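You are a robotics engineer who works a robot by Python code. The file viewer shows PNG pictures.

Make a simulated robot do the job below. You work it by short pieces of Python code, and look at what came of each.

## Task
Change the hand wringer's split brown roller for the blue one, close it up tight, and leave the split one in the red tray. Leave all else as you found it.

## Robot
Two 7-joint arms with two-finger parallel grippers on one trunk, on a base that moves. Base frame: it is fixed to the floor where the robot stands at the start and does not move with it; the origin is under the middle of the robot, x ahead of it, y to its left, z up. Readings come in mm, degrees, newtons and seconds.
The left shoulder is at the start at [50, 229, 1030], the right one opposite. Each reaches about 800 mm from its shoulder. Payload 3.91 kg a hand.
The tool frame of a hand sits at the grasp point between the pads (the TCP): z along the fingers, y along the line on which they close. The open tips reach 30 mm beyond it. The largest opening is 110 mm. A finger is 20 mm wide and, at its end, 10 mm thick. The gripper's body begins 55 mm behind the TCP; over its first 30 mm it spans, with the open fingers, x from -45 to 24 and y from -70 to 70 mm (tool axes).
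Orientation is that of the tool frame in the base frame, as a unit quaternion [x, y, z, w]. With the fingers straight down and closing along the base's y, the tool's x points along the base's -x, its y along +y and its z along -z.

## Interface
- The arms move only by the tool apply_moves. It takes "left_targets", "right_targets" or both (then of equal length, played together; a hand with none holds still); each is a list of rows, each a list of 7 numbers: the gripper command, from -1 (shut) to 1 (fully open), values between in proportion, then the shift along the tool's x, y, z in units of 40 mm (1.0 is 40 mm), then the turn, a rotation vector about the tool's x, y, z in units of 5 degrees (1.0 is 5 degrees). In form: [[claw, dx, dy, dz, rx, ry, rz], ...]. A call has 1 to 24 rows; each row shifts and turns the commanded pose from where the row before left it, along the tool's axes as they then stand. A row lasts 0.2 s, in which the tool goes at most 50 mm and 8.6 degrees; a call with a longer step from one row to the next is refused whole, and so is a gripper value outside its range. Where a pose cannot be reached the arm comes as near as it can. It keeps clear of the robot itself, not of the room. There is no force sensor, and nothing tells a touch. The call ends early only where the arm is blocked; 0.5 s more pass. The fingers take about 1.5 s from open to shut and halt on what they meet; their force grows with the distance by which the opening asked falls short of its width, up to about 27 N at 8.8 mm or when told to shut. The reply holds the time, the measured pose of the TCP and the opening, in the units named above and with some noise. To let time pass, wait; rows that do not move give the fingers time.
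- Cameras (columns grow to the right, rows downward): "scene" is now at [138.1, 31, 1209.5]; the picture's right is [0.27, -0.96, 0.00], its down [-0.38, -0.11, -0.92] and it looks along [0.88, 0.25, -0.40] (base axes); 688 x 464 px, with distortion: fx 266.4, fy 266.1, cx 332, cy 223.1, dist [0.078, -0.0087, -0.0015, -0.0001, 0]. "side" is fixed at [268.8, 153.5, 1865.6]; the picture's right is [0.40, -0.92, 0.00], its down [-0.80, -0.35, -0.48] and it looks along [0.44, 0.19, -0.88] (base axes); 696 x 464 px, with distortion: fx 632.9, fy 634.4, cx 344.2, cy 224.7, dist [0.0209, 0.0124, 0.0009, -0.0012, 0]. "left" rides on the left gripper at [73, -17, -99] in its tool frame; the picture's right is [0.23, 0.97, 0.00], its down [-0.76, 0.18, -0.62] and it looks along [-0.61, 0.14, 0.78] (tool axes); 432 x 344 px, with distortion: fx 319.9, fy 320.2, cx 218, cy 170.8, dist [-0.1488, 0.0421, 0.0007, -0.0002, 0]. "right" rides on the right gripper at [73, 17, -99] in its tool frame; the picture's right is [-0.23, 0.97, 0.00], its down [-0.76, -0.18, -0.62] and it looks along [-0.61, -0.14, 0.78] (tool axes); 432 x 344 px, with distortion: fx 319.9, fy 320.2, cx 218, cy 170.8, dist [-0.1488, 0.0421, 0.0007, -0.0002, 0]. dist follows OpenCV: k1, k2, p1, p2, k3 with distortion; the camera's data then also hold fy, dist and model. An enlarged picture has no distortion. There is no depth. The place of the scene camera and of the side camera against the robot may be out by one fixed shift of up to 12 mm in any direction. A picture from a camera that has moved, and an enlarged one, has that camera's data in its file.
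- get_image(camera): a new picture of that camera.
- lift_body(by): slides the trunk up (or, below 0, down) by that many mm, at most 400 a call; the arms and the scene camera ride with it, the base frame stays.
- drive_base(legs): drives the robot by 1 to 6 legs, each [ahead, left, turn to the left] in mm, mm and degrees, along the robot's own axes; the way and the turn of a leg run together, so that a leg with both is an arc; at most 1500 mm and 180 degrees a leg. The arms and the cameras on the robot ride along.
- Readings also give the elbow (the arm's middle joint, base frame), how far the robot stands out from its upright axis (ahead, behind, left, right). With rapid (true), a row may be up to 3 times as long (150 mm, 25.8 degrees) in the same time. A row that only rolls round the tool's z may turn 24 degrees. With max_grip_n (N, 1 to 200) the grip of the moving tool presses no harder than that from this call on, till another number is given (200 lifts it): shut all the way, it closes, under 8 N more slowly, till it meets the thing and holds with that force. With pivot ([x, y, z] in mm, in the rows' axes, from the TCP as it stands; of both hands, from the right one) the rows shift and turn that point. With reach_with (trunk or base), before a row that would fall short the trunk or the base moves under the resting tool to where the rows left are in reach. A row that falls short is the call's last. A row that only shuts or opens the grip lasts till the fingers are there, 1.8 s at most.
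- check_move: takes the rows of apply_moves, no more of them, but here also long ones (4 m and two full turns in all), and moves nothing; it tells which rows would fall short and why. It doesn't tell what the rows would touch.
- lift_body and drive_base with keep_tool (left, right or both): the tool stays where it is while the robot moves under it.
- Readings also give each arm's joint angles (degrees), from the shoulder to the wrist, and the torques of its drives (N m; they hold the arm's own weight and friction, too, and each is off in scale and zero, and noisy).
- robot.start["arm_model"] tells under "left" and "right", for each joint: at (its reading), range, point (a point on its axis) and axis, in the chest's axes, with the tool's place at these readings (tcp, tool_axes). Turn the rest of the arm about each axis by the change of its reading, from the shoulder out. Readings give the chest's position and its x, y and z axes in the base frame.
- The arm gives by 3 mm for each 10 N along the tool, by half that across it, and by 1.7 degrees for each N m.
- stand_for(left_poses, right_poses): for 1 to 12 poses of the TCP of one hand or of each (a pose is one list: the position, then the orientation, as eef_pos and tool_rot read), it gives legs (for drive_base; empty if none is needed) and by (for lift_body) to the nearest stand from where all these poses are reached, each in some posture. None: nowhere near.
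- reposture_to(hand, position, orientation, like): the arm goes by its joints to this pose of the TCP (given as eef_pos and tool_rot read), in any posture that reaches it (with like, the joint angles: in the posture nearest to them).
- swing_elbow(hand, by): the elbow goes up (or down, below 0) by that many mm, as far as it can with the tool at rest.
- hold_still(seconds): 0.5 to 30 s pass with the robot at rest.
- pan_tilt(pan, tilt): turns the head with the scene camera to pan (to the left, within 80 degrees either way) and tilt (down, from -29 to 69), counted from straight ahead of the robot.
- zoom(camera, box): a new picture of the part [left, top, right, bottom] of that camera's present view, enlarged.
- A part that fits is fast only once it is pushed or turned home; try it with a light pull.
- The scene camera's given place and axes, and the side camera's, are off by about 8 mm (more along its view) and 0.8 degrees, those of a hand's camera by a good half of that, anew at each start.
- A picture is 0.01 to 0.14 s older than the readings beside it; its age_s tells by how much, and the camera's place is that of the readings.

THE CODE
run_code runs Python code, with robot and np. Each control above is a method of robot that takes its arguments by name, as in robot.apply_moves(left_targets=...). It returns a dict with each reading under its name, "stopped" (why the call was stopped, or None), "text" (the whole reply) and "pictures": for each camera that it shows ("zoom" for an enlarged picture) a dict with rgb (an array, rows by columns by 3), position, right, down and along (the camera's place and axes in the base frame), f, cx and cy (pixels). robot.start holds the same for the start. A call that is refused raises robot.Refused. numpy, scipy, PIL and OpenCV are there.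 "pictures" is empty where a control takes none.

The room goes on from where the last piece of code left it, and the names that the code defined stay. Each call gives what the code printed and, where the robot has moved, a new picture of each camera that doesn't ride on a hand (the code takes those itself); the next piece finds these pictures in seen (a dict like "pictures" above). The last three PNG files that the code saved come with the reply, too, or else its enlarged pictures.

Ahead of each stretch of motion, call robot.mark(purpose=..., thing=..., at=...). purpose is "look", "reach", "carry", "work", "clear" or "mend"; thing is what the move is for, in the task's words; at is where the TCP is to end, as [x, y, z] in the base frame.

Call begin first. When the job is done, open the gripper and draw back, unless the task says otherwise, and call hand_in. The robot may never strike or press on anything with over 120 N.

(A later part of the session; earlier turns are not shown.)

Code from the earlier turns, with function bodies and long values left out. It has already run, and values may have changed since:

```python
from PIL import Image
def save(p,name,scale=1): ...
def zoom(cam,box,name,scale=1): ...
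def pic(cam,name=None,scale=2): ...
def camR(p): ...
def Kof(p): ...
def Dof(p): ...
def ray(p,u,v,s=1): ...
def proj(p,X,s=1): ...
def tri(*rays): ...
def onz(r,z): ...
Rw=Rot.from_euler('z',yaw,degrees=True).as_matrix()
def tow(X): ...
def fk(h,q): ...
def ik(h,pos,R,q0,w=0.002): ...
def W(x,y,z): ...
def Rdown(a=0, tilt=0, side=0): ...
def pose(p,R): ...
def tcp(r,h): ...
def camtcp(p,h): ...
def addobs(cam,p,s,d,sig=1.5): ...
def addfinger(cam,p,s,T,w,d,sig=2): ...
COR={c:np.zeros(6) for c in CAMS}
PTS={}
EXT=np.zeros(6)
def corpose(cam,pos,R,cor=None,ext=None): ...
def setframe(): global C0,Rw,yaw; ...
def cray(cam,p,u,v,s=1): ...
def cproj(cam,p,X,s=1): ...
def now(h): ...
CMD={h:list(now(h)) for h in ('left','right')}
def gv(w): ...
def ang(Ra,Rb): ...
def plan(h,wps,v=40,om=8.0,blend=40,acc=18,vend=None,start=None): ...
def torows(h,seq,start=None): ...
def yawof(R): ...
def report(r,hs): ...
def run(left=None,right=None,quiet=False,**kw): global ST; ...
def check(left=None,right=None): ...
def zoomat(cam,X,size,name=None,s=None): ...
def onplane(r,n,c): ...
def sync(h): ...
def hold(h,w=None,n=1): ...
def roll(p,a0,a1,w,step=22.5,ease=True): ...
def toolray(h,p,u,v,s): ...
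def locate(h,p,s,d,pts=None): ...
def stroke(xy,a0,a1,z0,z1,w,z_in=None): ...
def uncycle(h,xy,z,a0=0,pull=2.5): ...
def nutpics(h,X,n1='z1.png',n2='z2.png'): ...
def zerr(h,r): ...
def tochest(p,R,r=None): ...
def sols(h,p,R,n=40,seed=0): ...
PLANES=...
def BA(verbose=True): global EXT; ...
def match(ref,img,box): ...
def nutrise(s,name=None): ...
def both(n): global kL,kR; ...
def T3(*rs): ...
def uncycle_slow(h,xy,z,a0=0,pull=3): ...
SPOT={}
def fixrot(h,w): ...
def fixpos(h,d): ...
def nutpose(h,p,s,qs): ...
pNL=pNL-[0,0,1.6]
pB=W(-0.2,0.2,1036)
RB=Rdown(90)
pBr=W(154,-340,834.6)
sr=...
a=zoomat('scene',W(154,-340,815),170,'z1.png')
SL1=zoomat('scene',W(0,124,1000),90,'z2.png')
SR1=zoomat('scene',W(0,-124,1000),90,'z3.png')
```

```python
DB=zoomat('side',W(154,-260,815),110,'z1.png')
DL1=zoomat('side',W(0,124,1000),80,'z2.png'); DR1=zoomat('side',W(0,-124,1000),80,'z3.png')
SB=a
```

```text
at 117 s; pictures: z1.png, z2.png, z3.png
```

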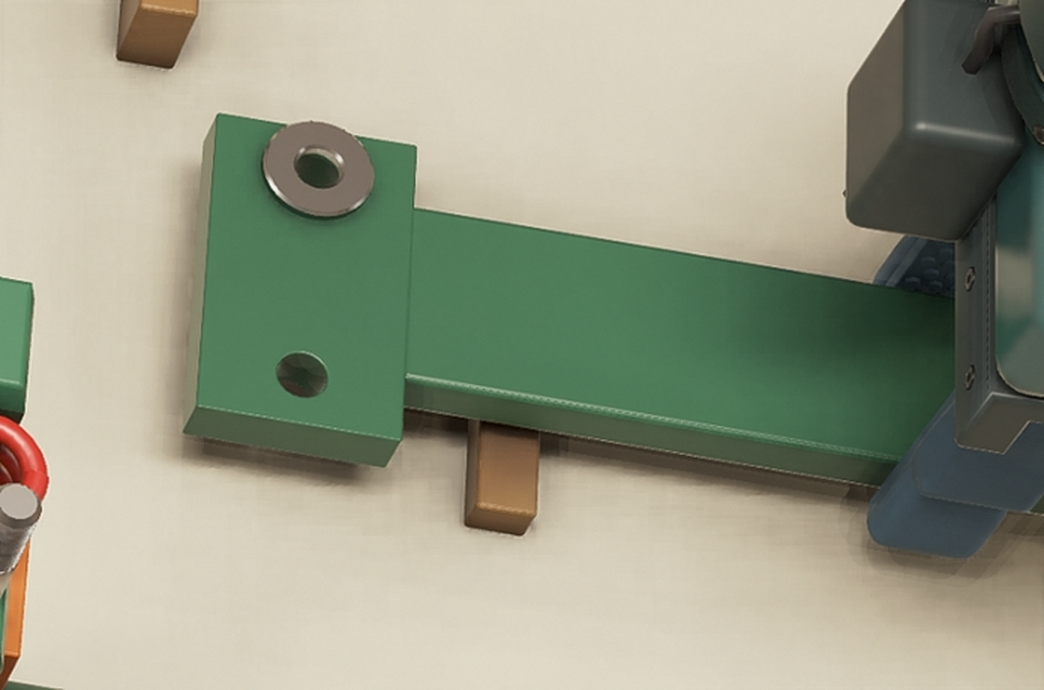

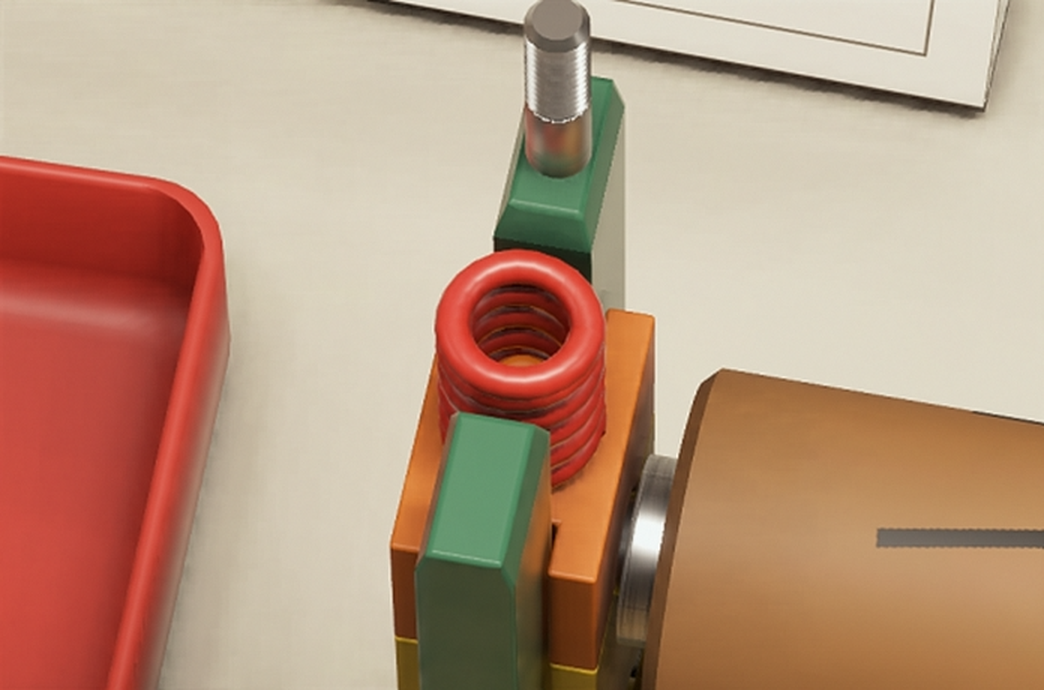

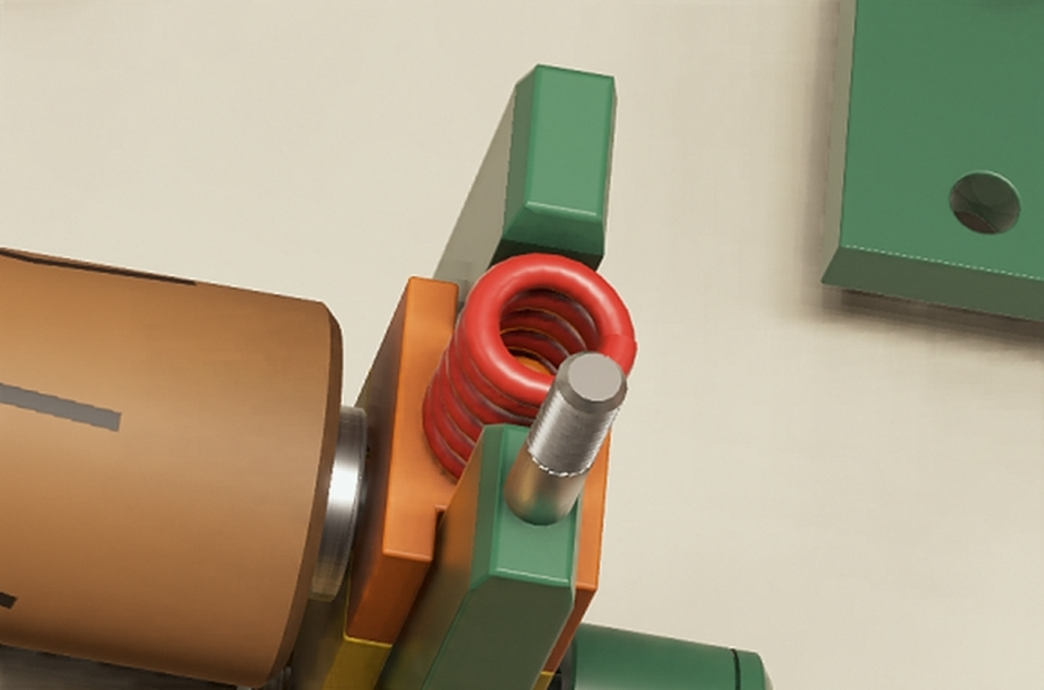

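```python
print('bar corners top/bottom')
T3(cray('side',DB,197,405,1.5),cray('scene',SB,187,352,1.5)); T3(cray('side',DB,184,432,1.5),cray('scene',SB,183,374,1.5))
T3(cray('side',DB,402,439,1.5),cray('scene',SB,289,360,1.5)); T3(cray('side',DB,386,467,1.5),cray('scene',SB,283,381,1.5))
print('batten'); T3(cray('side',DB,536,515,1.5),cray('scene',SB,357,399,1.5)); T3(cray('side',DB,525,535,1.5),cray('scene',SB,352,416,1.5))
print('left: stud, spring top, block corners, post')
def TL(a,b): return T3(cray('side',DL1,*a,1.5),cray('scene',SL1,*b,1.5))
def TR_(a,b): return T3(cray('side',DR1,*a,1.5),cray('scene',SR1,*b,1.5))
TL((557,18),(507,39)); sp=TL((521,319),(501,313)); TL((593,579),(577,542)); TL((655,316),(657,386)); TL((550,574),(542,540)); TL((596,672),(609,660)); TL((424,556),(383,442)); TL((502,567),(434,447)); TL((457,414),(430,361)); TL((556,520),(552,508))
print('right')
TR_((595,376),(589,229)); sp=TR_((552,327),(540,312)); TR_((383,553),(421,532)); TR_((410,277),(417,370)); TR_((433,559),(468,535)); TR_((597,590),(605,547)); TR_((345,636),(406,649)); TR_((489,575),(517,457)); TR_((538,65),(497,161)); TR_((526,203),(499,236))
print('spring width'); 
for q in [(435,316),(607,326),(474,322),(569,326)]: print(tow(onz(cray('side',DL1,*q,1.5),1006)))
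print('block outer', tow(onz(cray('side',DL1,391,546,1.5),982)))
print('roller end',[tow(onz(cray('side',DL1,*q,1.5),975)) for q in [(700,390)]],[tow(onz(cray('side',DR1,*q,1.5),975)) for q in [(340,325)]])
```

```text
bar corners top/bottom
[ 123.38 -194.92  825.49] [0.2 0.2]
[ 124.65 -195.83  811.94] [0.5 0.5]
[ 123.68 -234.71  825.16] [0.2 0.2]
[ 123.51 -234.89  813.55] [0.4 0.4]
batten
[ 121.29 -265.1   808.81] [0.1 0.1]
[ 122.8  -266.26  797.47] [0.1 0.1]
left: stud, spring top, block corners, post
[  23.37  125.06 1038.47] [0.1 0.1]
[   0.86  125.22 1006.08] [0.1 0.1]
[-17.99 112.89 979.26] [0.2 0.2]
[ 19.13 112.48 979.94] [0.1 0.1]
[-18.39 118.07 979.47] [0.1 0.1]
[-18.59 112.49 956.23] [0.1 0.1]
[ -33.88  129.33 1008.76] [0.3 0.3]
[ -34.93  120.53 1010.09] [0.6 0.6]
[ -14.53  129.69 1008.39] [0. 0.]
[-11.14 118.91 979.63] [0.2 0.2]
right
[ -22.55 -125.15 1038.24] [0.2 0.2]
[   0.55 -125.35 1006.52] [0. 0.]
[ -18.8  -111.91  980.19] [0.5 0.5]
[  19.35 -112.38  979.38] [0.1 0.1]
[ -18.2  -118.29  979.72] [0.1 0.1]
[ -18.5  -137.74  979.65] [0.1 0.1]
[ -18.17 -112.46  955.95] [0. 0.]
[ -34.03 -120.11 1008.43] [0.4 0.4]
[  34.13 -120.7  1008.69] [0. 0.]
[  15.23 -120.38 1008.66] [0.4 0.4]
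spring width
[  -0.58  135.3  1006.  ]
[   2.01  114.88 1006.  ]
[  -0.5   130.57 1006.  ]
[   1.14  119.33 1006.  ]
block outer [-19.56 137.31 982.  ]
roller end [array([ 12.78, 105.46, 975.  ])] [array([  13.62, -105.4 ,  975.  ])]
at 117 s; pictures: none, as the robot has not moved
```

```python
addobs('side',DL1,1.5,dict(studL=(557,18),bL_fi=(593,579),bL_bi=(655,316),bL_fo=(391,546),pL_fo=(424,556),pL_fi=(502,567),pL_fbo=(457,414)),2)
addobs('scene',SL1,1.5,dict(studL=(507,39),bL_fi=(577,542),bL_bi=(657,386),pL_fo=(383,442),pL_fbo=(430,361)),2)
addobs('side',DR1,1.5,dict(studR=(595,376),bR_fi=(383,553),bR_bi=(410,277),bR_fo=(597,590),pR_fi=(489,575),pR_bi=(538,65),pR_bfi=(526,203),pR_bo=(613,77)),2)
addobs('scene',SR1,1.5,dict(studR=(589,229),bR_fi=(421,532),bR_bi=(417,370),bR_fo=(605,547),pR_fi=(517,457),pR_bi=(497,161),pR_bfi=(499,236),pR_bo=(554,164)),2)
r=run(right=[(pBr+[0,0,d],RB,0) for d in (4.5,2.5,1,0)])
robot.mark(purpose='clear',thing='top bar',at=list(pBr+[0,0,60]))
r=run(right=hold('right',56))
SPOT['bar']=(CMD['right'][0].copy(),CMD['right'][1].copy()); BARH=pic('right'); BARS=zoomat('scene',W(154,-340,815),170,'z1.png')
hR=W(0,-148,1052); hL=W(0,148,1052)
sr=plan('right',[(pBr+[0,0,90],None,56),(W(25,-190,1090),None,52),(W(0,-148,1085),None,50),(hR,None,None)],v=42,acc=14,blend=50)
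sl=plan('left',[(CMD['left'][0]+[0,0,70],None,58),(W(-50,235,1060),Rdown(-55),52),(W(0,150,1090),Rdown(-90),50),(hL,None,None)],v=42,acc=14,blend=50)
check(left=sl,right=sr); print(len(sl),len(sr))
robot.mark(purpose='reach',thing='orange bearing blocks with springs',at=list(W(0,-143,993)))
r=run(left=sl,right=sr)
KL=zoomat('left',W(0,128,992),210,'z2.png'); KR=zoomat('right',W(0,-128,992),210,'z3.png')
```

```text
right w [ 155.36 -337.67  835.88] yaw 90.1 err [1.36 2.33 1.28] [ 0.09 -0.22  0.06] read err [0.16 1.96 1.3 ] width 39.9
   q [88.3, 58.4, -107.2, 69.9, 95.7, -71.9, -60.8] tau [13.44, -0.51, 4.3, -0.66, 0.05, 0.04, 0.08] chest z 1127.9 t 117.8
right w [ 155.65 -338.08  833.8 ] yaw 90.1 err [ 1.65  1.92 -0.8 ] [ 0.15 -0.35  0.09] read err [-0.16  2.84  0.9 ] width 55.8
   q [88.1, 58.3, -107.2, 69.8, 95.7, -71.8, -60.8] tau [13.74, -0.21, 3.92, -1.03, -0.03, 0.05, 0.06] chest z 1127.9 t 118.6
every row is in reach
17 14
left w [  -0.26  148.72 1052.6 ] yaw -90.1 err [-0.26  0.72  0.6 ] [-0.12  0.18 -0.05] read err [-2.29  1.55  0.9 ] width 50.6
   q [110.4, 16.2, -101.2, 73.3, 110.3, -90.9, -53.3] tau [15.49, 0.95, 6.12, -1.88, 0.06, -0.04, 0.08] chest z 1130.2 t 122.5
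right w [  -0.19 -149.13 1051.99] yaw 90.5 err [-0.19 -1.13 -0.01] [ 0.03 -0.17  0.49] read err [-2.31  0.33  0.  ] width 49.8
   q [111.6, 51.2, -96.2, 107.7, 105.9, -96.1, -15.3] tau [12.58, -3.51, 4.12, -2.1, 0.01, 0.0, 0.04] chest z 1130.2 t 122.5
at 123 s; pictures: scene, side, z1.png, z2.png, z3.png
```

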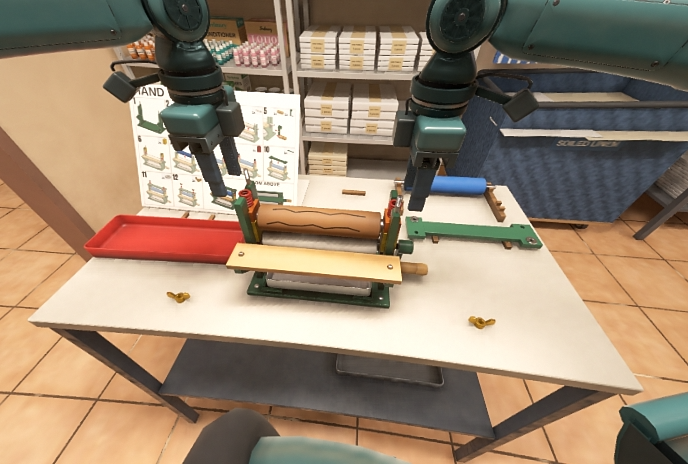

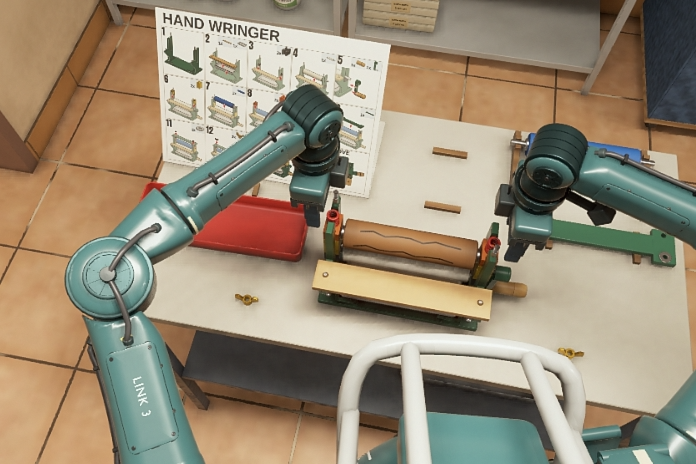

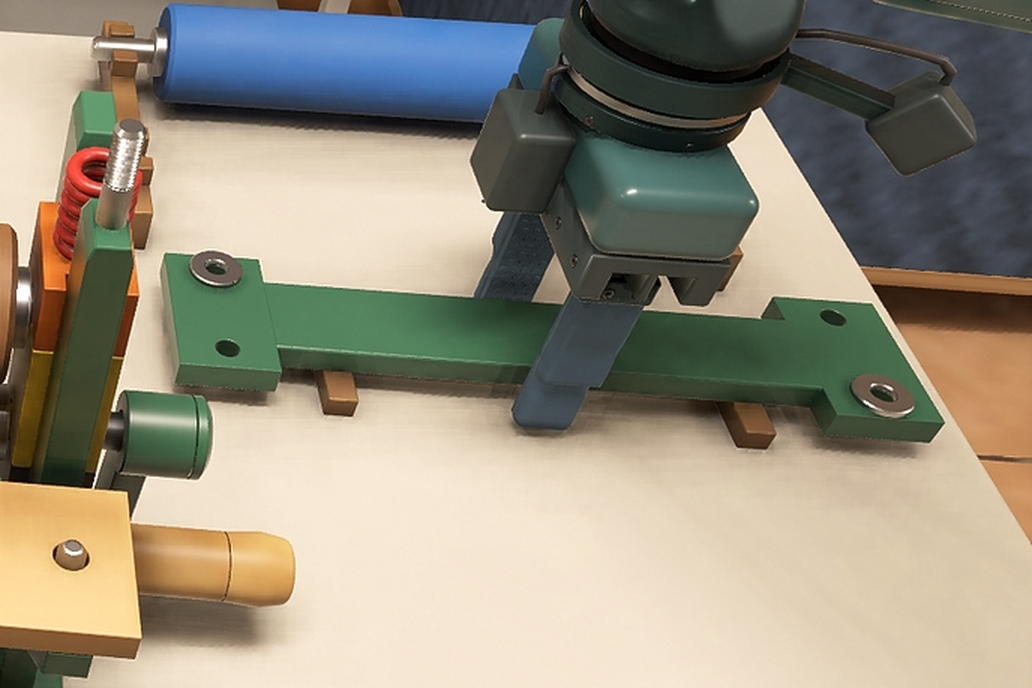

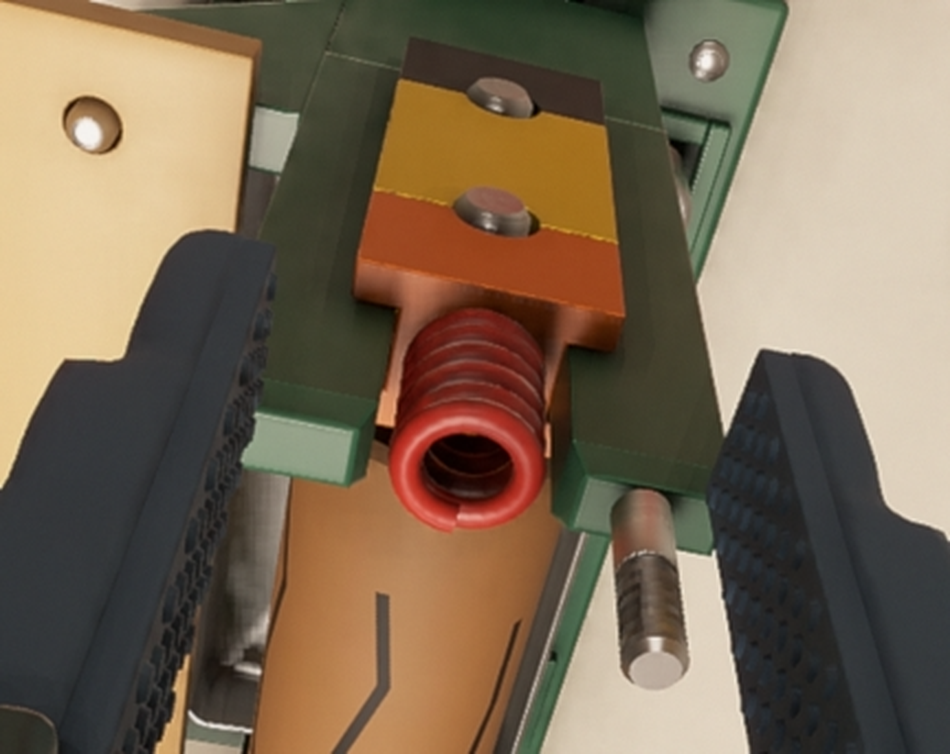

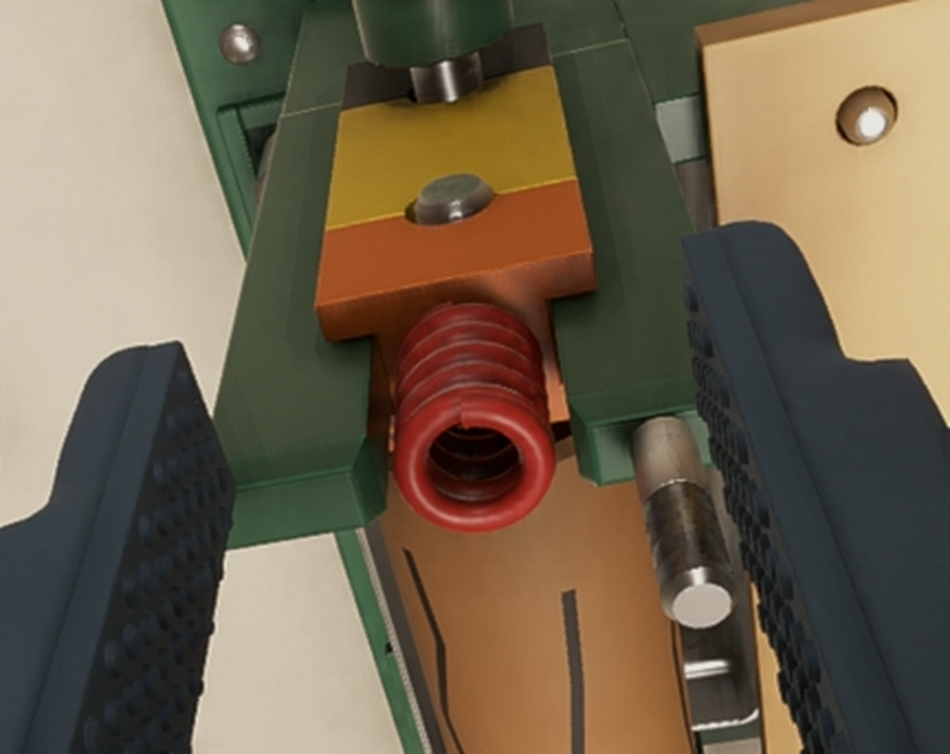

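```python
addobs('right',KR,2.2,dict(studR=(702,605),bR_fo=(593,251),bR_bo=(316,305)),2)
addobs('left',KL,2.2,dict(studL=(654,671),bL_fo=(357,259),bL_bo=(625,315),pL_fbo=(357,432)),2)
addfinger('right',KR,2.2,camtcp(KR,'right'),49.8,{(1,-1):(179,340),(-1,-1):(236,494),(1,1):(682,238)},2.5)
addfinger('left',KL,2.2,camtcp(KL,'left'),50.6,{(1,-1):(277,247),(1,1):(763,348),(-1,1):(706,494)},2.5)
PLANES+= [['bL_fi','bL_bi','bL_fo','bR_fi','bR_bi','bR_fo'],['pL_fo','pL_fbo','pR_fi','pR_bi','pR_bfi','pR_bo']]
BA(False)
for k in sorted(PTS):
    if k[:2] in('bL','bR','pL','pR','st'): print(k,tow(PTS[k]))
print(COR,EXT)
zb=PTS['bR_fo'][2]
for h,p,d,qs in [('right',KR,dict(studR=(702,605),bR_fo=(593,251)),[(593,251),(316,305),(597,291),(325,343)]),('left',KL,dict(studL=(654,671),bL_fo=(357,259),pL_fbo=(357,432)),[(357,259),(625,315),(353,298),(616,351)])]:
    X,e=locate(h,p,2.2,d); print(h,tow(X),'vs cmd',Rw.T@(X-CMD[h][0]),e)
    print([onz(toolray(h,p,*q,2.2),X[2]-zb) for q in qs])
for h,p,qs in [('right',KR,[(871,123),(239,43)]),('left',KL,[(89,132),(708,60)])]:
    a_=onz(toolray(h,p,*qs[0],2.2),1052-931); b_=onz(toolray(h,p,*qs[1],2.2),1052-811.5); print(h,a_,b_)
```

```text
bL_bi [ 18.93 112.4  980.02]
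bL_fi [-18.61 112.66 980.  ]
bL_fo [-18.88 137.64 980.04]
bR_bi [  18.71 -112.45  980.07]
bR_fi [ -18.82 -112.2   980.06]
bR_fo [ -18.97 -137.81  980.09]
pL_fbo [ -14.92  129.46 1008.91]
pL_fo [ -34.15  129.28 1008.91]
pR_bfi [  14.93 -120.56 1008.94]
pR_bi [  33.84 -120.79 1008.93]
pR_bo [  33.93 -129.5  1008.95]
pR_fi [ -34.44 -120.26 1008.92]
studL [  22.81  124.94 1038.67]
studR [ -23.   -125.08 1038.65]
{'side': array([ 7.61,  3.9 ,  2.97, -0.24, -0.3 , -0.25]), 'scene': array([ 3.72, -1.  , -0.91,  0.77, -0.27, -0.03]), 'left': array([ 2.53,  0.06, -4.45,  0.23, -0.1 ,  0.07]), 'right': array([-3.44, -1.63,  2.63, -0.1 ,  0.39,  0.26])} [ 0.46 -1.74 -0.01  0.83 -0.25 -0.01]
right [  -0.75 -149.18 1052.96] vs cmd [-0.75 -1.18  0.96] [0.05 0.05]
[array([-11.49,  18.39,  72.87]), array([-10.97, -19.46,  72.87]), array([-17.42,  18.07,  72.87]), array([-16.92, -19.8 ,  72.87])]
left [   0.14  148.93 1052.13] vs cmd [0.14 0.93 0.13] [0.06 0.17 0.23]
[array([-10.95, -18.89,  72.04]), array([-10.77,  18.84,  72.04]), array([-16.87, -18.54,  72.04]), array([-16.55,  19.13,  72.04])]
right [-23.63  66.18 121.  ] [-23.12 -51.76 240.5 ]
left [-23.16 -66.09 121.  ] [-23.65  52.72 240.5 ]
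at 123 s; pictures: none, as the robot has not moved
```

```python
fixrot('right',[0.05,-0.12,0.45]); CMD['right'][0]=W(-0.75,-149.18,1052.9); CMD['left'][0]=W(0.14,148.93,1052.1)
gR=W(-0.2,-143.05,993); gL=W(0.1,143.2,993)
sr=plan('right',[(gR+Rw@[0,-3,12],Rdown(90),48),(gR,None,None)],v=16,acc=10,blend=10,vend=3)
sl=plan('left',[(gL+Rw@[0,3,12],Rdown(-90),48),(gL,None,None)],v=16,acc=10,blend=10,vend=3)
r=run(left=sl,right=sr)
KL2=zoomat('left',W(0,130,985),210,'z2.png'); KR2=zoomat('right',W(0,-130,985),210,'z3.png')
```

```text
left w [  1.78 142.71 993.84] yaw -90.0 err [ 1.68 -0.49  0.84] [0.03 0.05 0.01] read err [ 1.02 -1.64  0.3 ] width 48.6
   q [105.9, 16.0, -104.4, 76.1, 107.3, -84.4, -51.2] tau [15.17, 0.54, 6.38, -1.35, 0.09, 0.12, 0.06] chest z 1128.2 t 124.2
right w [  -1.06 -141.73  993.21] yaw 90.1 err [-0.86  1.32  0.21] [-0.06  0.05  0.07] read err [0.17 0.32 1.  ] width 47.9
   q [106.5, 51.0, -100.2, 109.7, 100.6, -89.2, -13.8] tau [11.53, -3.27, 4.6, -1.22, 0.07, 0.57, 0.07] chest z 1128.2 t 124.2
at 124 s; pictures: scene, side, z2.png, z3.png
```

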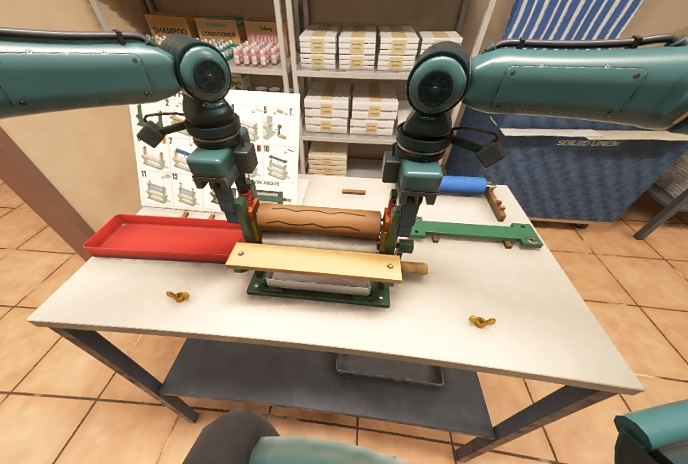

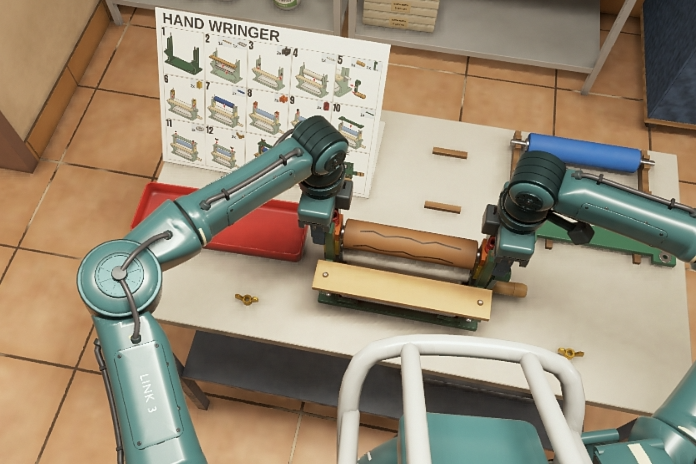

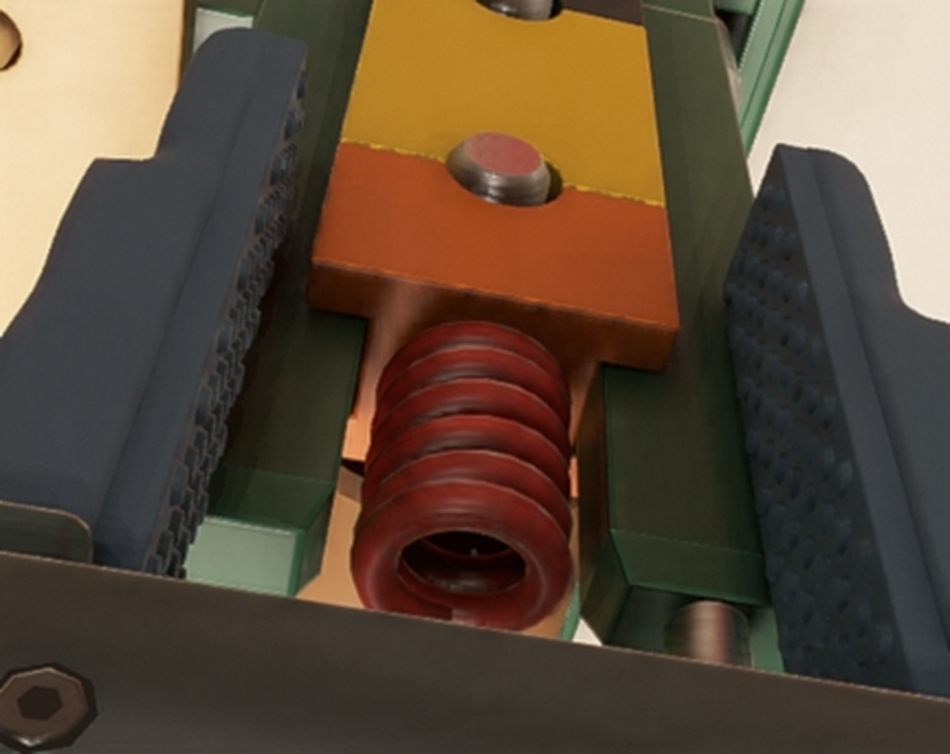

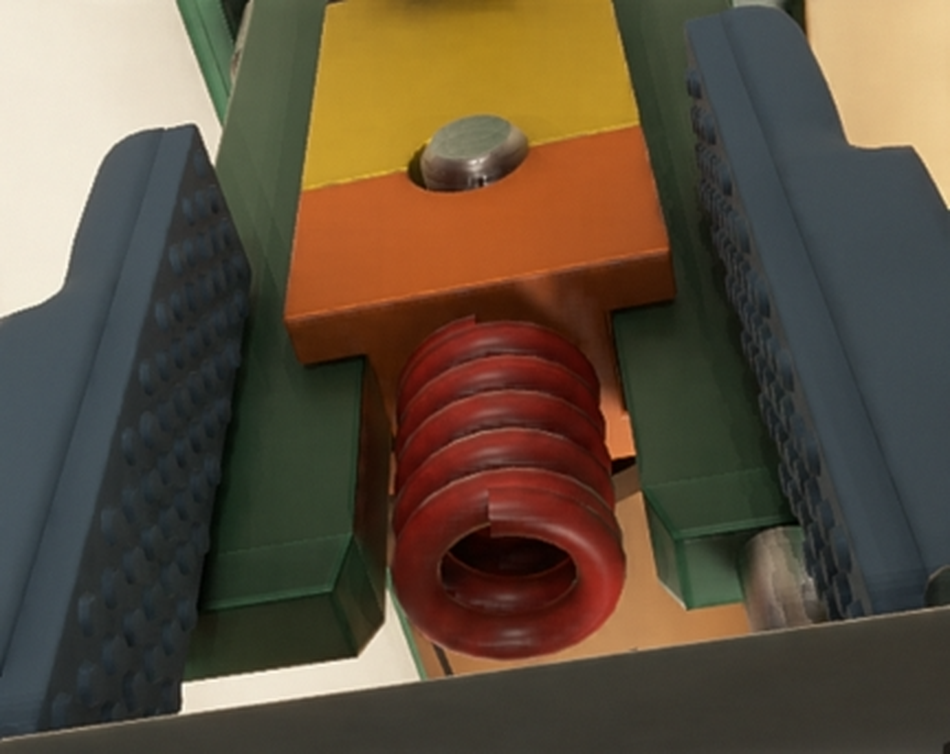

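```python
def pair(h,p,s,q1,q2,width):
    """two points at the same tool z, a known distance apart"""
    zs=np.arange(-30,130,.05); r1=toolray(h,p,*q1,s); r2=toolray(h,p,*q2,s)
    d=[abs(np.linalg.norm(onz(r1,z)-onz(r2,z))-width) for z in zs]; z=zs[int(np.argmin(d))]
    return onz(r1,z),onz(r2,z)
for h,p,qs in [('right',KR2,[(284,319),(670,248),(300,364),(675,299)]),('left',KL2,[(311,261),(680,329),(307,307),(666,372)])]:
    a_,b_=pair(h,p,2.2,qs[0],qs[1],37.8); print(h,a_,b_,[onz(toolray(h,p,*q,2.2),13) for q in qs])
X,e=locate('right',KR2,2.2,dict(bR_fo=(670,248),pR_bo=(204,613),pR_bfi=(359,655))); print(tow(X),e)
X,e=locate('left',KL2,2.2,dict(bL_fo=(311,261),pL_fbo=(304,532))); print(tow(X),e)
```

```text
right [ -4.59 -18.29  13.4 ] [-4.58 19.5  13.4 ] [array([ -4.3 , -18.18,  13.  ]), array([-4.3 , 19.48, 13.  ]), array([-10.1 , -18.21,  13.  ]), array([-10.34,  19.26,  13.  ])]
left [ -4.56 -20.76  12.55] [-4.27 17.04 12.55] [array([ -4.88, -20.78,  13.  ]), array([-4.59, 17.16, 13.  ]), array([-10.57, -20.48,  13.  ]), array([-10.34,  17.33,  13.  ])]
[   1.29 -150.39 1001.81] [1.72 3.21 2.96]
[  1.73 142.52 993.07] [0.18 0.18]
at 124 s; pictures: none, as the robot has not moved
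```

```python
gR=gR+Rw@[-0.4,-0.7,0]; gL=gL+Rw@[-1.7,0.45,0]
r=run(left=[(gL,Rdown(-90),46)]*2+[(gL,Rdown(-90),0)],right=[(gR,Rdown(90),46)]*2+[(gR,Rdown(90),0)])
KL3=zoomat('left',W(0,130,985),210,'z2.png'); KR3=zoomat('right',W(0,-130,985),210,'z3.png')
```

```text
left w [  0.14 143.28 993.35] yaw -89.9 err [ 1.74 -0.37  0.35] [ 0.05 -0.06  0.09] read err [ 0.02 -0.39  0.4 ] width 36.9
   q [106.0, 16.5, -104.3, 76.9, 107.2, -84.4, -50.9] tau [15.37, 0.08, 6.12, -1.7, 0.04, -0.07, 0.07] chest z 1128.2 t 125.5
right w [  -0.09 -142.03  992.39] yaw 90.0 err [ 0.51  1.72 -0.61] [-0.01 -0.01 -0.02] read err [-0.83  1.21  1.1 ] width 37.1
   q [106.4, 51.1, -100.2, 109.9, 100.6, -89.1, -13.7] tau [12.61, -3.03, 4.61, -1.61, -0.04, -0.01, 0.07] chest z 1128.2 t 125.5
at 126 s; pictures: scene, side, z2.png, z3.png
```

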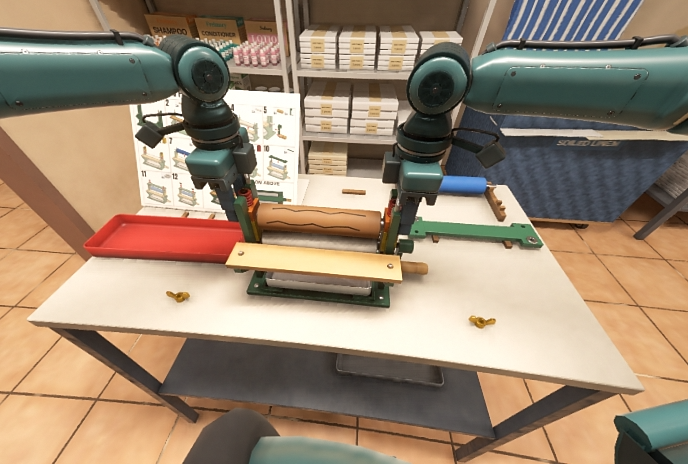

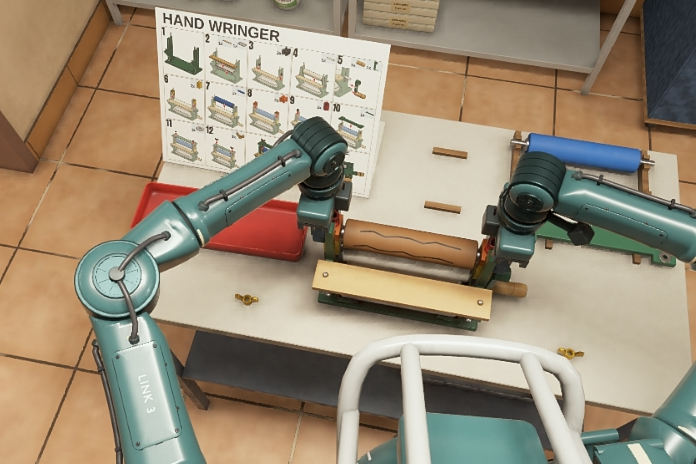

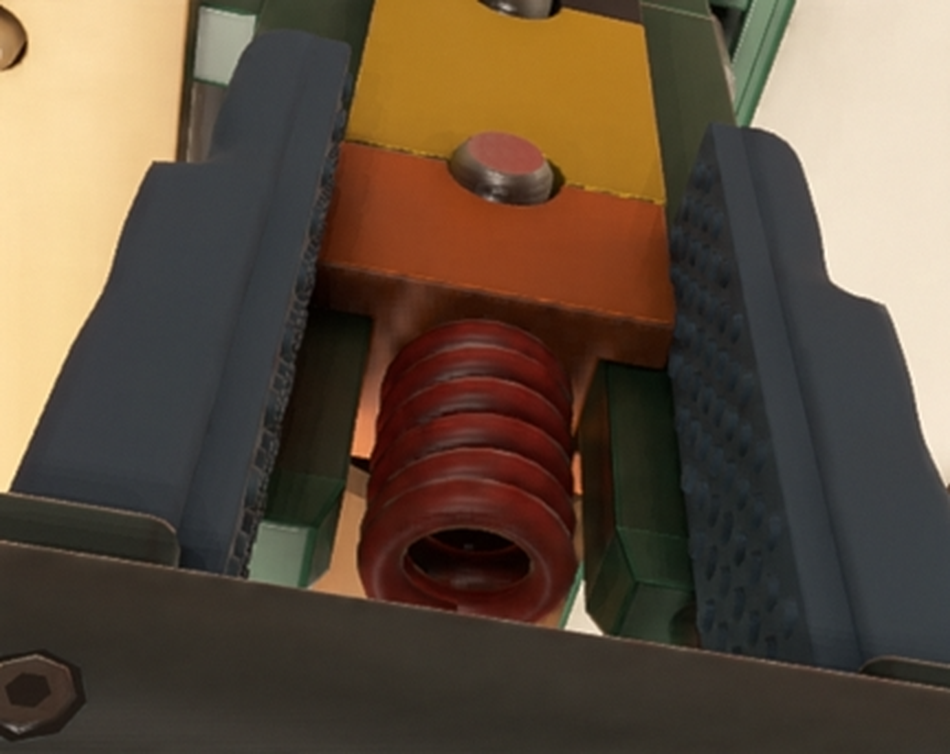

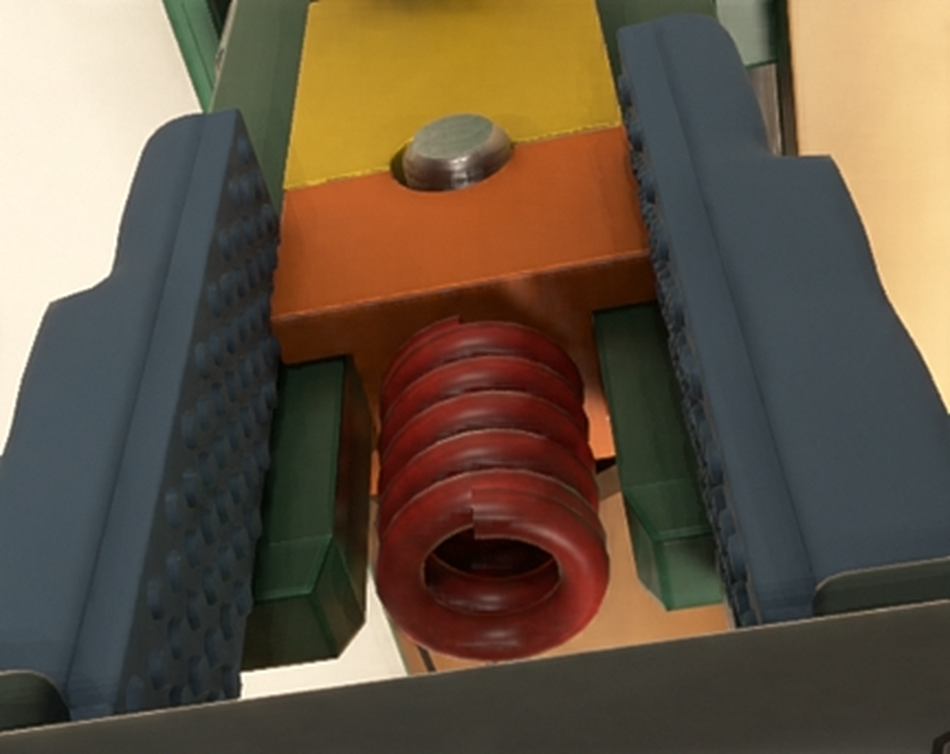

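```python
robot.mark(purpose='carry',thing='orange bearing blocks with springs',at=list(W(-75,-380,837)))
r=run(left=plan('left',[(gL+[0,0,22],None,0)],v=6,acc=4),right=plan('right',[(gR+[0,0,22],None,0)],v=6,acc=4))
a=zoomat('left',W(0,130,1005),210,'z2.png',1.6); b=zoomat('right',W(0,-130,1005),210,'z3.png',1.6)
```

```text
left w [  -0.14  142.58 1015.04] yaw -89.9 err [ 1.46 -1.07  0.04] [-0.02 -0.05  0.06] read err [ 0.74 -0.34  0.  ] width 36.9
   q [107.5, 16.4, -102.8, 76.0, 108.1, -86.8, -51.3] tau [15.96, 0.37, 6.25, -1.63, 0.02, 0.01, 0.07] chest z 1128.2 t 127.1
right w [  -1.29 -143.1  1012.72] yaw 90.1 err [-0.69  0.65 -2.28] [-0.06 -0.01  0.1 ] read err [-0.78  1.41  0.4 ] width 37.1
   q [108.3, 50.9, -98.5, 109.1, 102.7, -91.8, -13.9] tau [12.66, -3.02, 4.55, -1.49, -0.03, 0.08, 0.02] chest z 1128.2 t 127.1
at 127 s; pictures: scene, side, z2.png, z3.png
```

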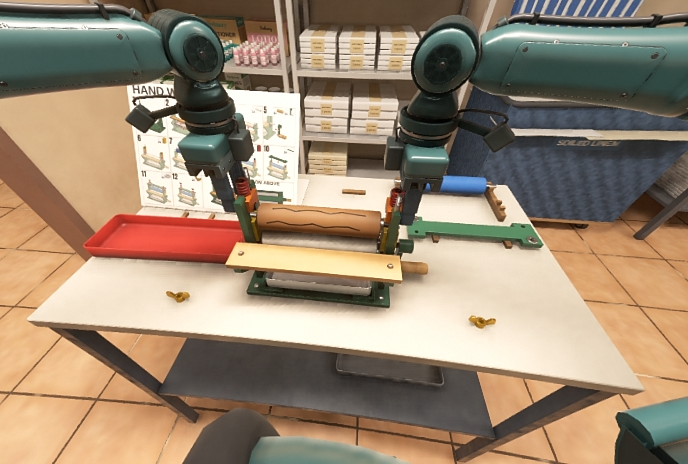

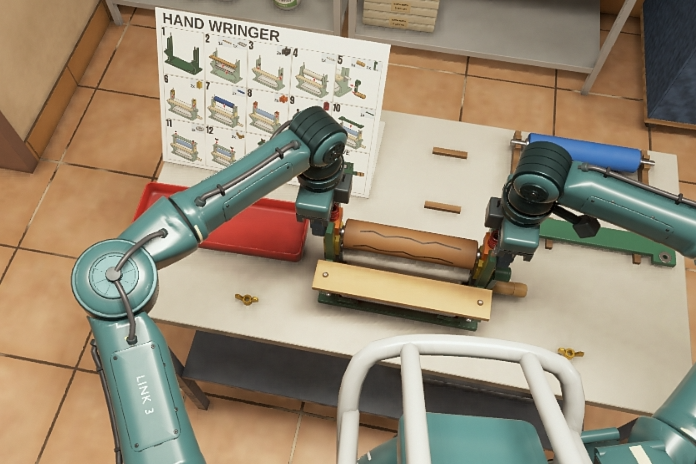

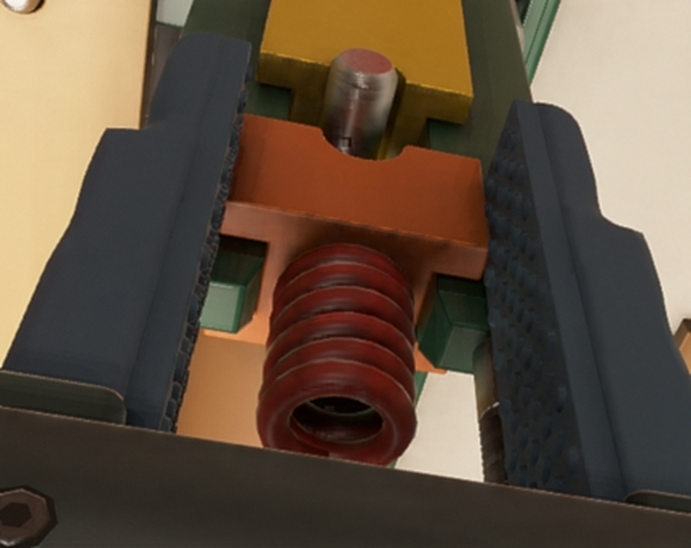

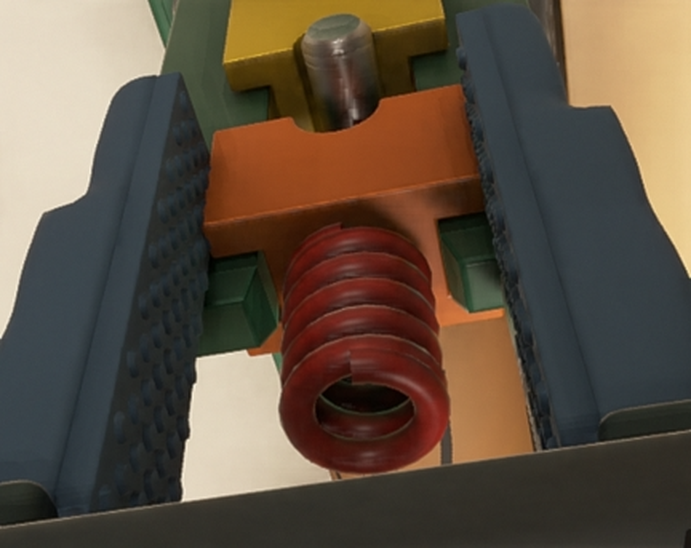

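```python
pKR=W(15,-310,836.0); pKL=W(-85,368,835.6)
def blockout(h,g,dst,R):
    s=plan(h,[(g+[0,0,62],R,0)],v=8,acc=6,vend=8)
    mid=dst.copy(); mid[2]=1085; top=g+[0,0,108]
    s+=plan(h,[(top,R,0),(top+0.75*(mid-top),None,None),(dst+[0,0,90],None,None),(dst+[0,0,6],None,None)],v=38,acc=11,blend=45,vend=5,start=s[-1])
    s+=[(dst+[0,0,d],R,0) for d in (3,1,0)]
    return s
sr=blockout('right',gR,pKR,Rdown(90)); sl=blockout('left',gL,pKL,Rdown(-90))
print(len(sr),len(sl)); print(np.array([tow(s[0]) for s in sr])[5:16]); check(left=sl,right=sr)
```

```text
24 26
[[  -0.6  -143.75 1055.  ]
 [  -0.6  -143.75 1065.56]
 [  -0.53 -144.53 1085.66]
 [   1.01 -160.91 1098.95]
 [   4.41 -197.15 1095.86]
 [   7.81 -233.37 1091.85]
 [  10.43 -261.3  1078.08]
 [  11.99 -277.92 1051.06]
 [  12.86 -287.2  1015.42]
 [  13.72 -296.33  979.6 ]
 [  14.5  -304.63  943.74]]
every row is in reach
at 127 s; pictures: scene, side
```

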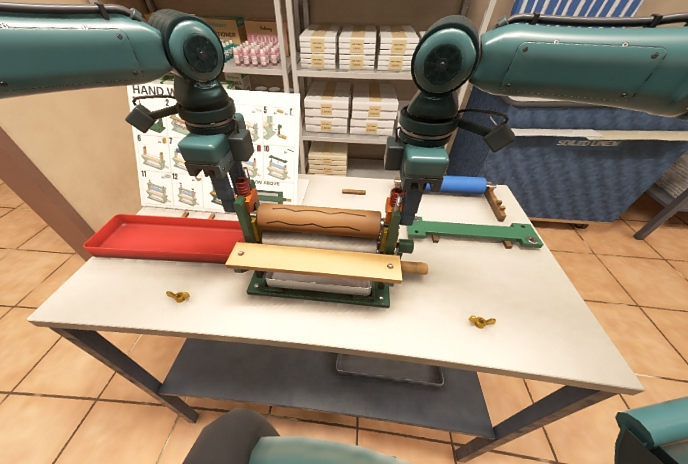

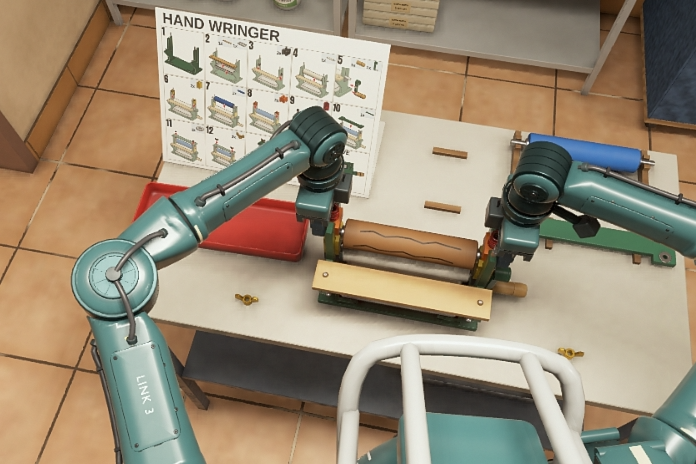

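```python
r=run(left=sl[:6],right=sr[:6])
KLh=zoomat('left',W(0,130,1025),210); KRh=zoomat('right',W(0,-130,1025),210)
r=run(left=sl[6:],right=sr[6:])
KL4=zoomat('left',CMD['left'][0]+Rw@[0,-13,-8],210,'z2.png',2.2); KR4=zoomat('right',CMD['right'][0]+Rw@[0,13,-8],210,'z3.png',2.2)
```

```text
left w [  -0.01  142.5  1054.8 ] yaw -90.1 err [ 1.59 -1.15 -0.2 ] [ 0.    0.   -0.07] read err [ 0.16 -0.21 -1.8 ] width 36.9
   q [110.7, 15.7, -101.2, 73.6, 110.6, -90.6, -52.5] tau [15.29, 0.33, 6.05, -2.04, -0.03, 0.03, 0.09] chest z 1129.4 t 128.7
right w [  -1.57 -142.46 1052.67] yaw 90.0 err [-0.97  1.29 -2.33] [-0.01  0.05  0.02] read err [-1.59  2.4  -1.3 ] width 37.1
   q [112.2, 49.8, -96.8, 106.9, 106.6, -95.8, -14.5] tau [12.43, -3.22, 4.45, -2.2, 0.08, 0.05, 0.07] chest z 1129.4 t 128.7
left w [-84.34 367.43 837.  ] yaw -90.0 err [ 0.66 -0.57  1.4 ] [-0.11  0.11  0.02] read err [-0.93 -1.05  0.3 ] width 36.9
   q [91.3, 47.7, -111.5, 84.7, 92.9, -69.7, -72.2] tau [12.23, -0.53, 6.0, -0.54, 0.0, 0.06, 0.06] chest z 1131.2 t 132.8
right w [  14.84 -308.41  835.2 ] yaw 90.1 err [-0.16  1.59 -0.8 ] [-0.06  0.07  0.06] read err [-1.32  2.7  -0.3 ] width 37.1
   q [91.9, 74.8, -112.2, 109.1, 83.6, -70.6, -36.2] tau [8.43, -1.93, 3.85, -0.05, -0.08, 0.04, 0.07] chest z 1131.2 t 132.8
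at 133 s; pictures: scene, side, z2.png, z3.png
```

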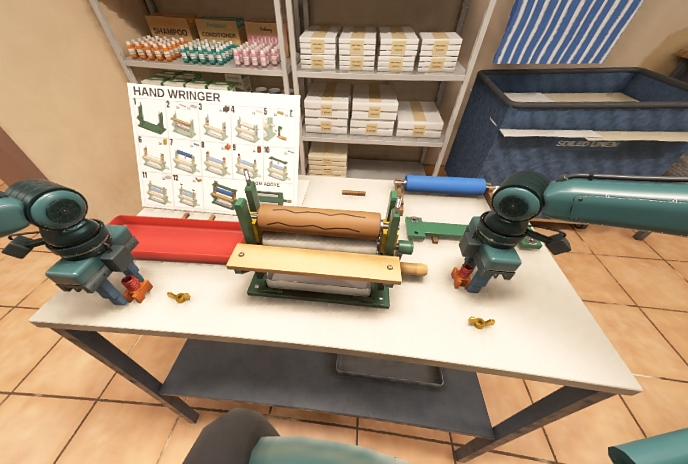

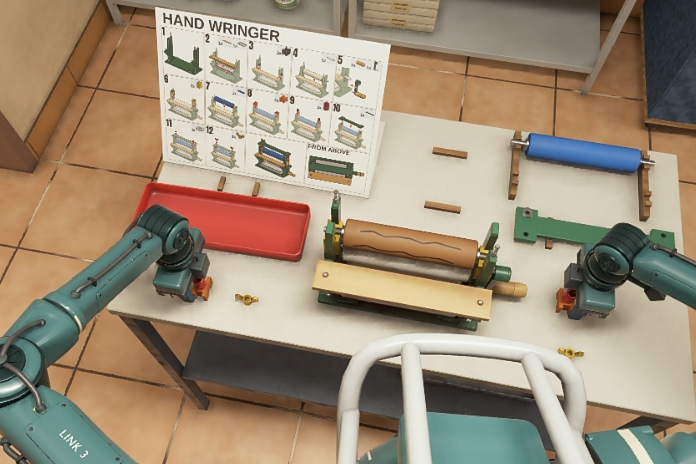

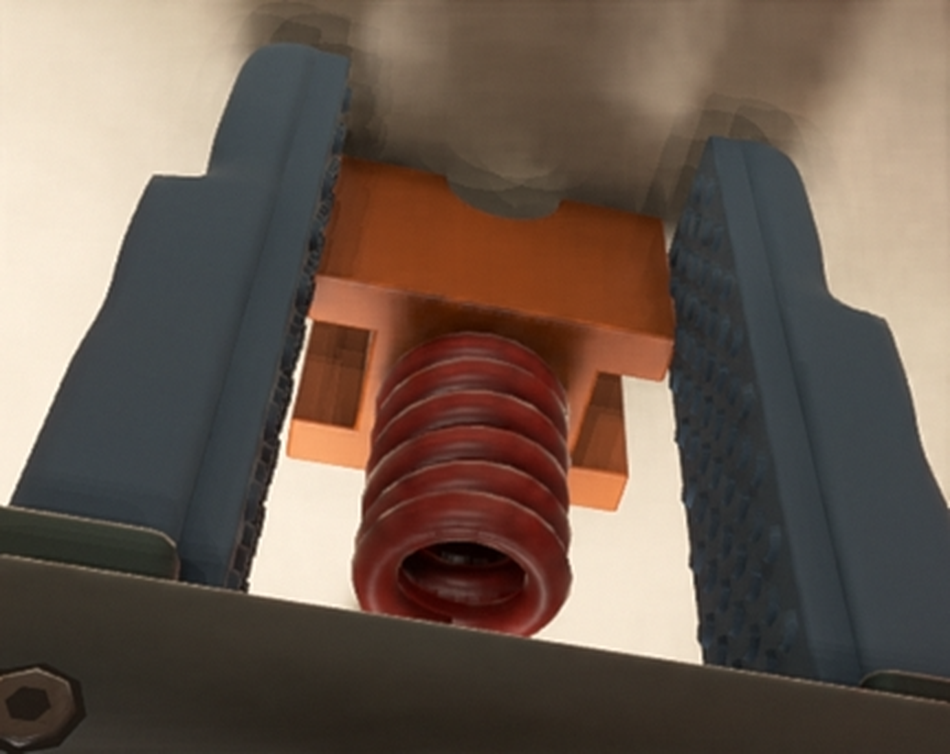

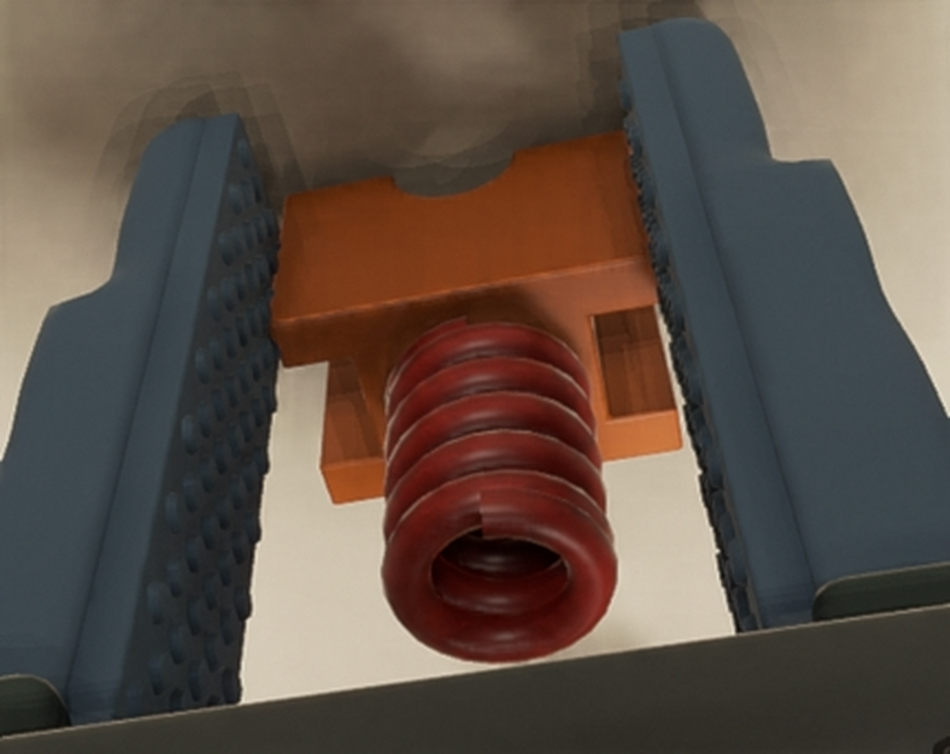

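```python
robot.mark(purpose='clear',thing='orange bearing blocks with springs',at=list(CMD['right'][0]))
r=run(left=hold('left',48),right=hold('right',48))
SPOT['blkL']=(CMD['left'][0].copy(),CMD['left'][1].copy()); SPOT['blkR']=(CMD['right'][0].copy(),CMD['right'][1].copy())
KL5=zoomat('left',CMD['left'][0]+Rw@[0,-13,-8],210,'kl5.png',2.2); KR5=zoomat('right',CMD['right'][0]+Rw@[0,13,-8],210,'kr5.png',2.2)
im=Image.new('RGB',(1900,754)); im.paste(Image.open('kl5.png'),(0,0)); im.paste(Image.open('kr5.png'),(950,0)); im.save('z1.png')
BL_=zoomat('side',W(337,-195,829),90,'z2.png'); BR_=zoomat('side',W(337,-425,829),90,'z3.png')
```

```text
left w [-83.87 367.53 835.04] yaw -89.9 err [ 1.13 -0.47 -0.56] [-0.03 -0.01  0.08] read err [ 0.2  -0.99 -0.2 ] width 47.9
   q [91.2, 47.7, -111.5, 84.7, 92.9, -69.6, -72.2] tau [14.08, 0.37, 6.32, -0.39, 0.01, 0.01, 0.08] chest z 1131.1 t 133.7
right w [  13.82 -307.91  834.23] yaw 90.2 err [-1.18  2.09 -1.77] [0.03 0.04 0.15] read err [-2.26  3.1  -1.4 ] width 47.7
   q [91.8, 74.8, -112.3, 109.1, 83.5, -70.5, -36.2] tau [9.73, -1.3, 4.34, 0.26, -0.05, 0.01, 0.06] chest z 1131.1 t 133.7
at 134 s; pictures: scene, side, z1.png, z2.png, z3.png
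```

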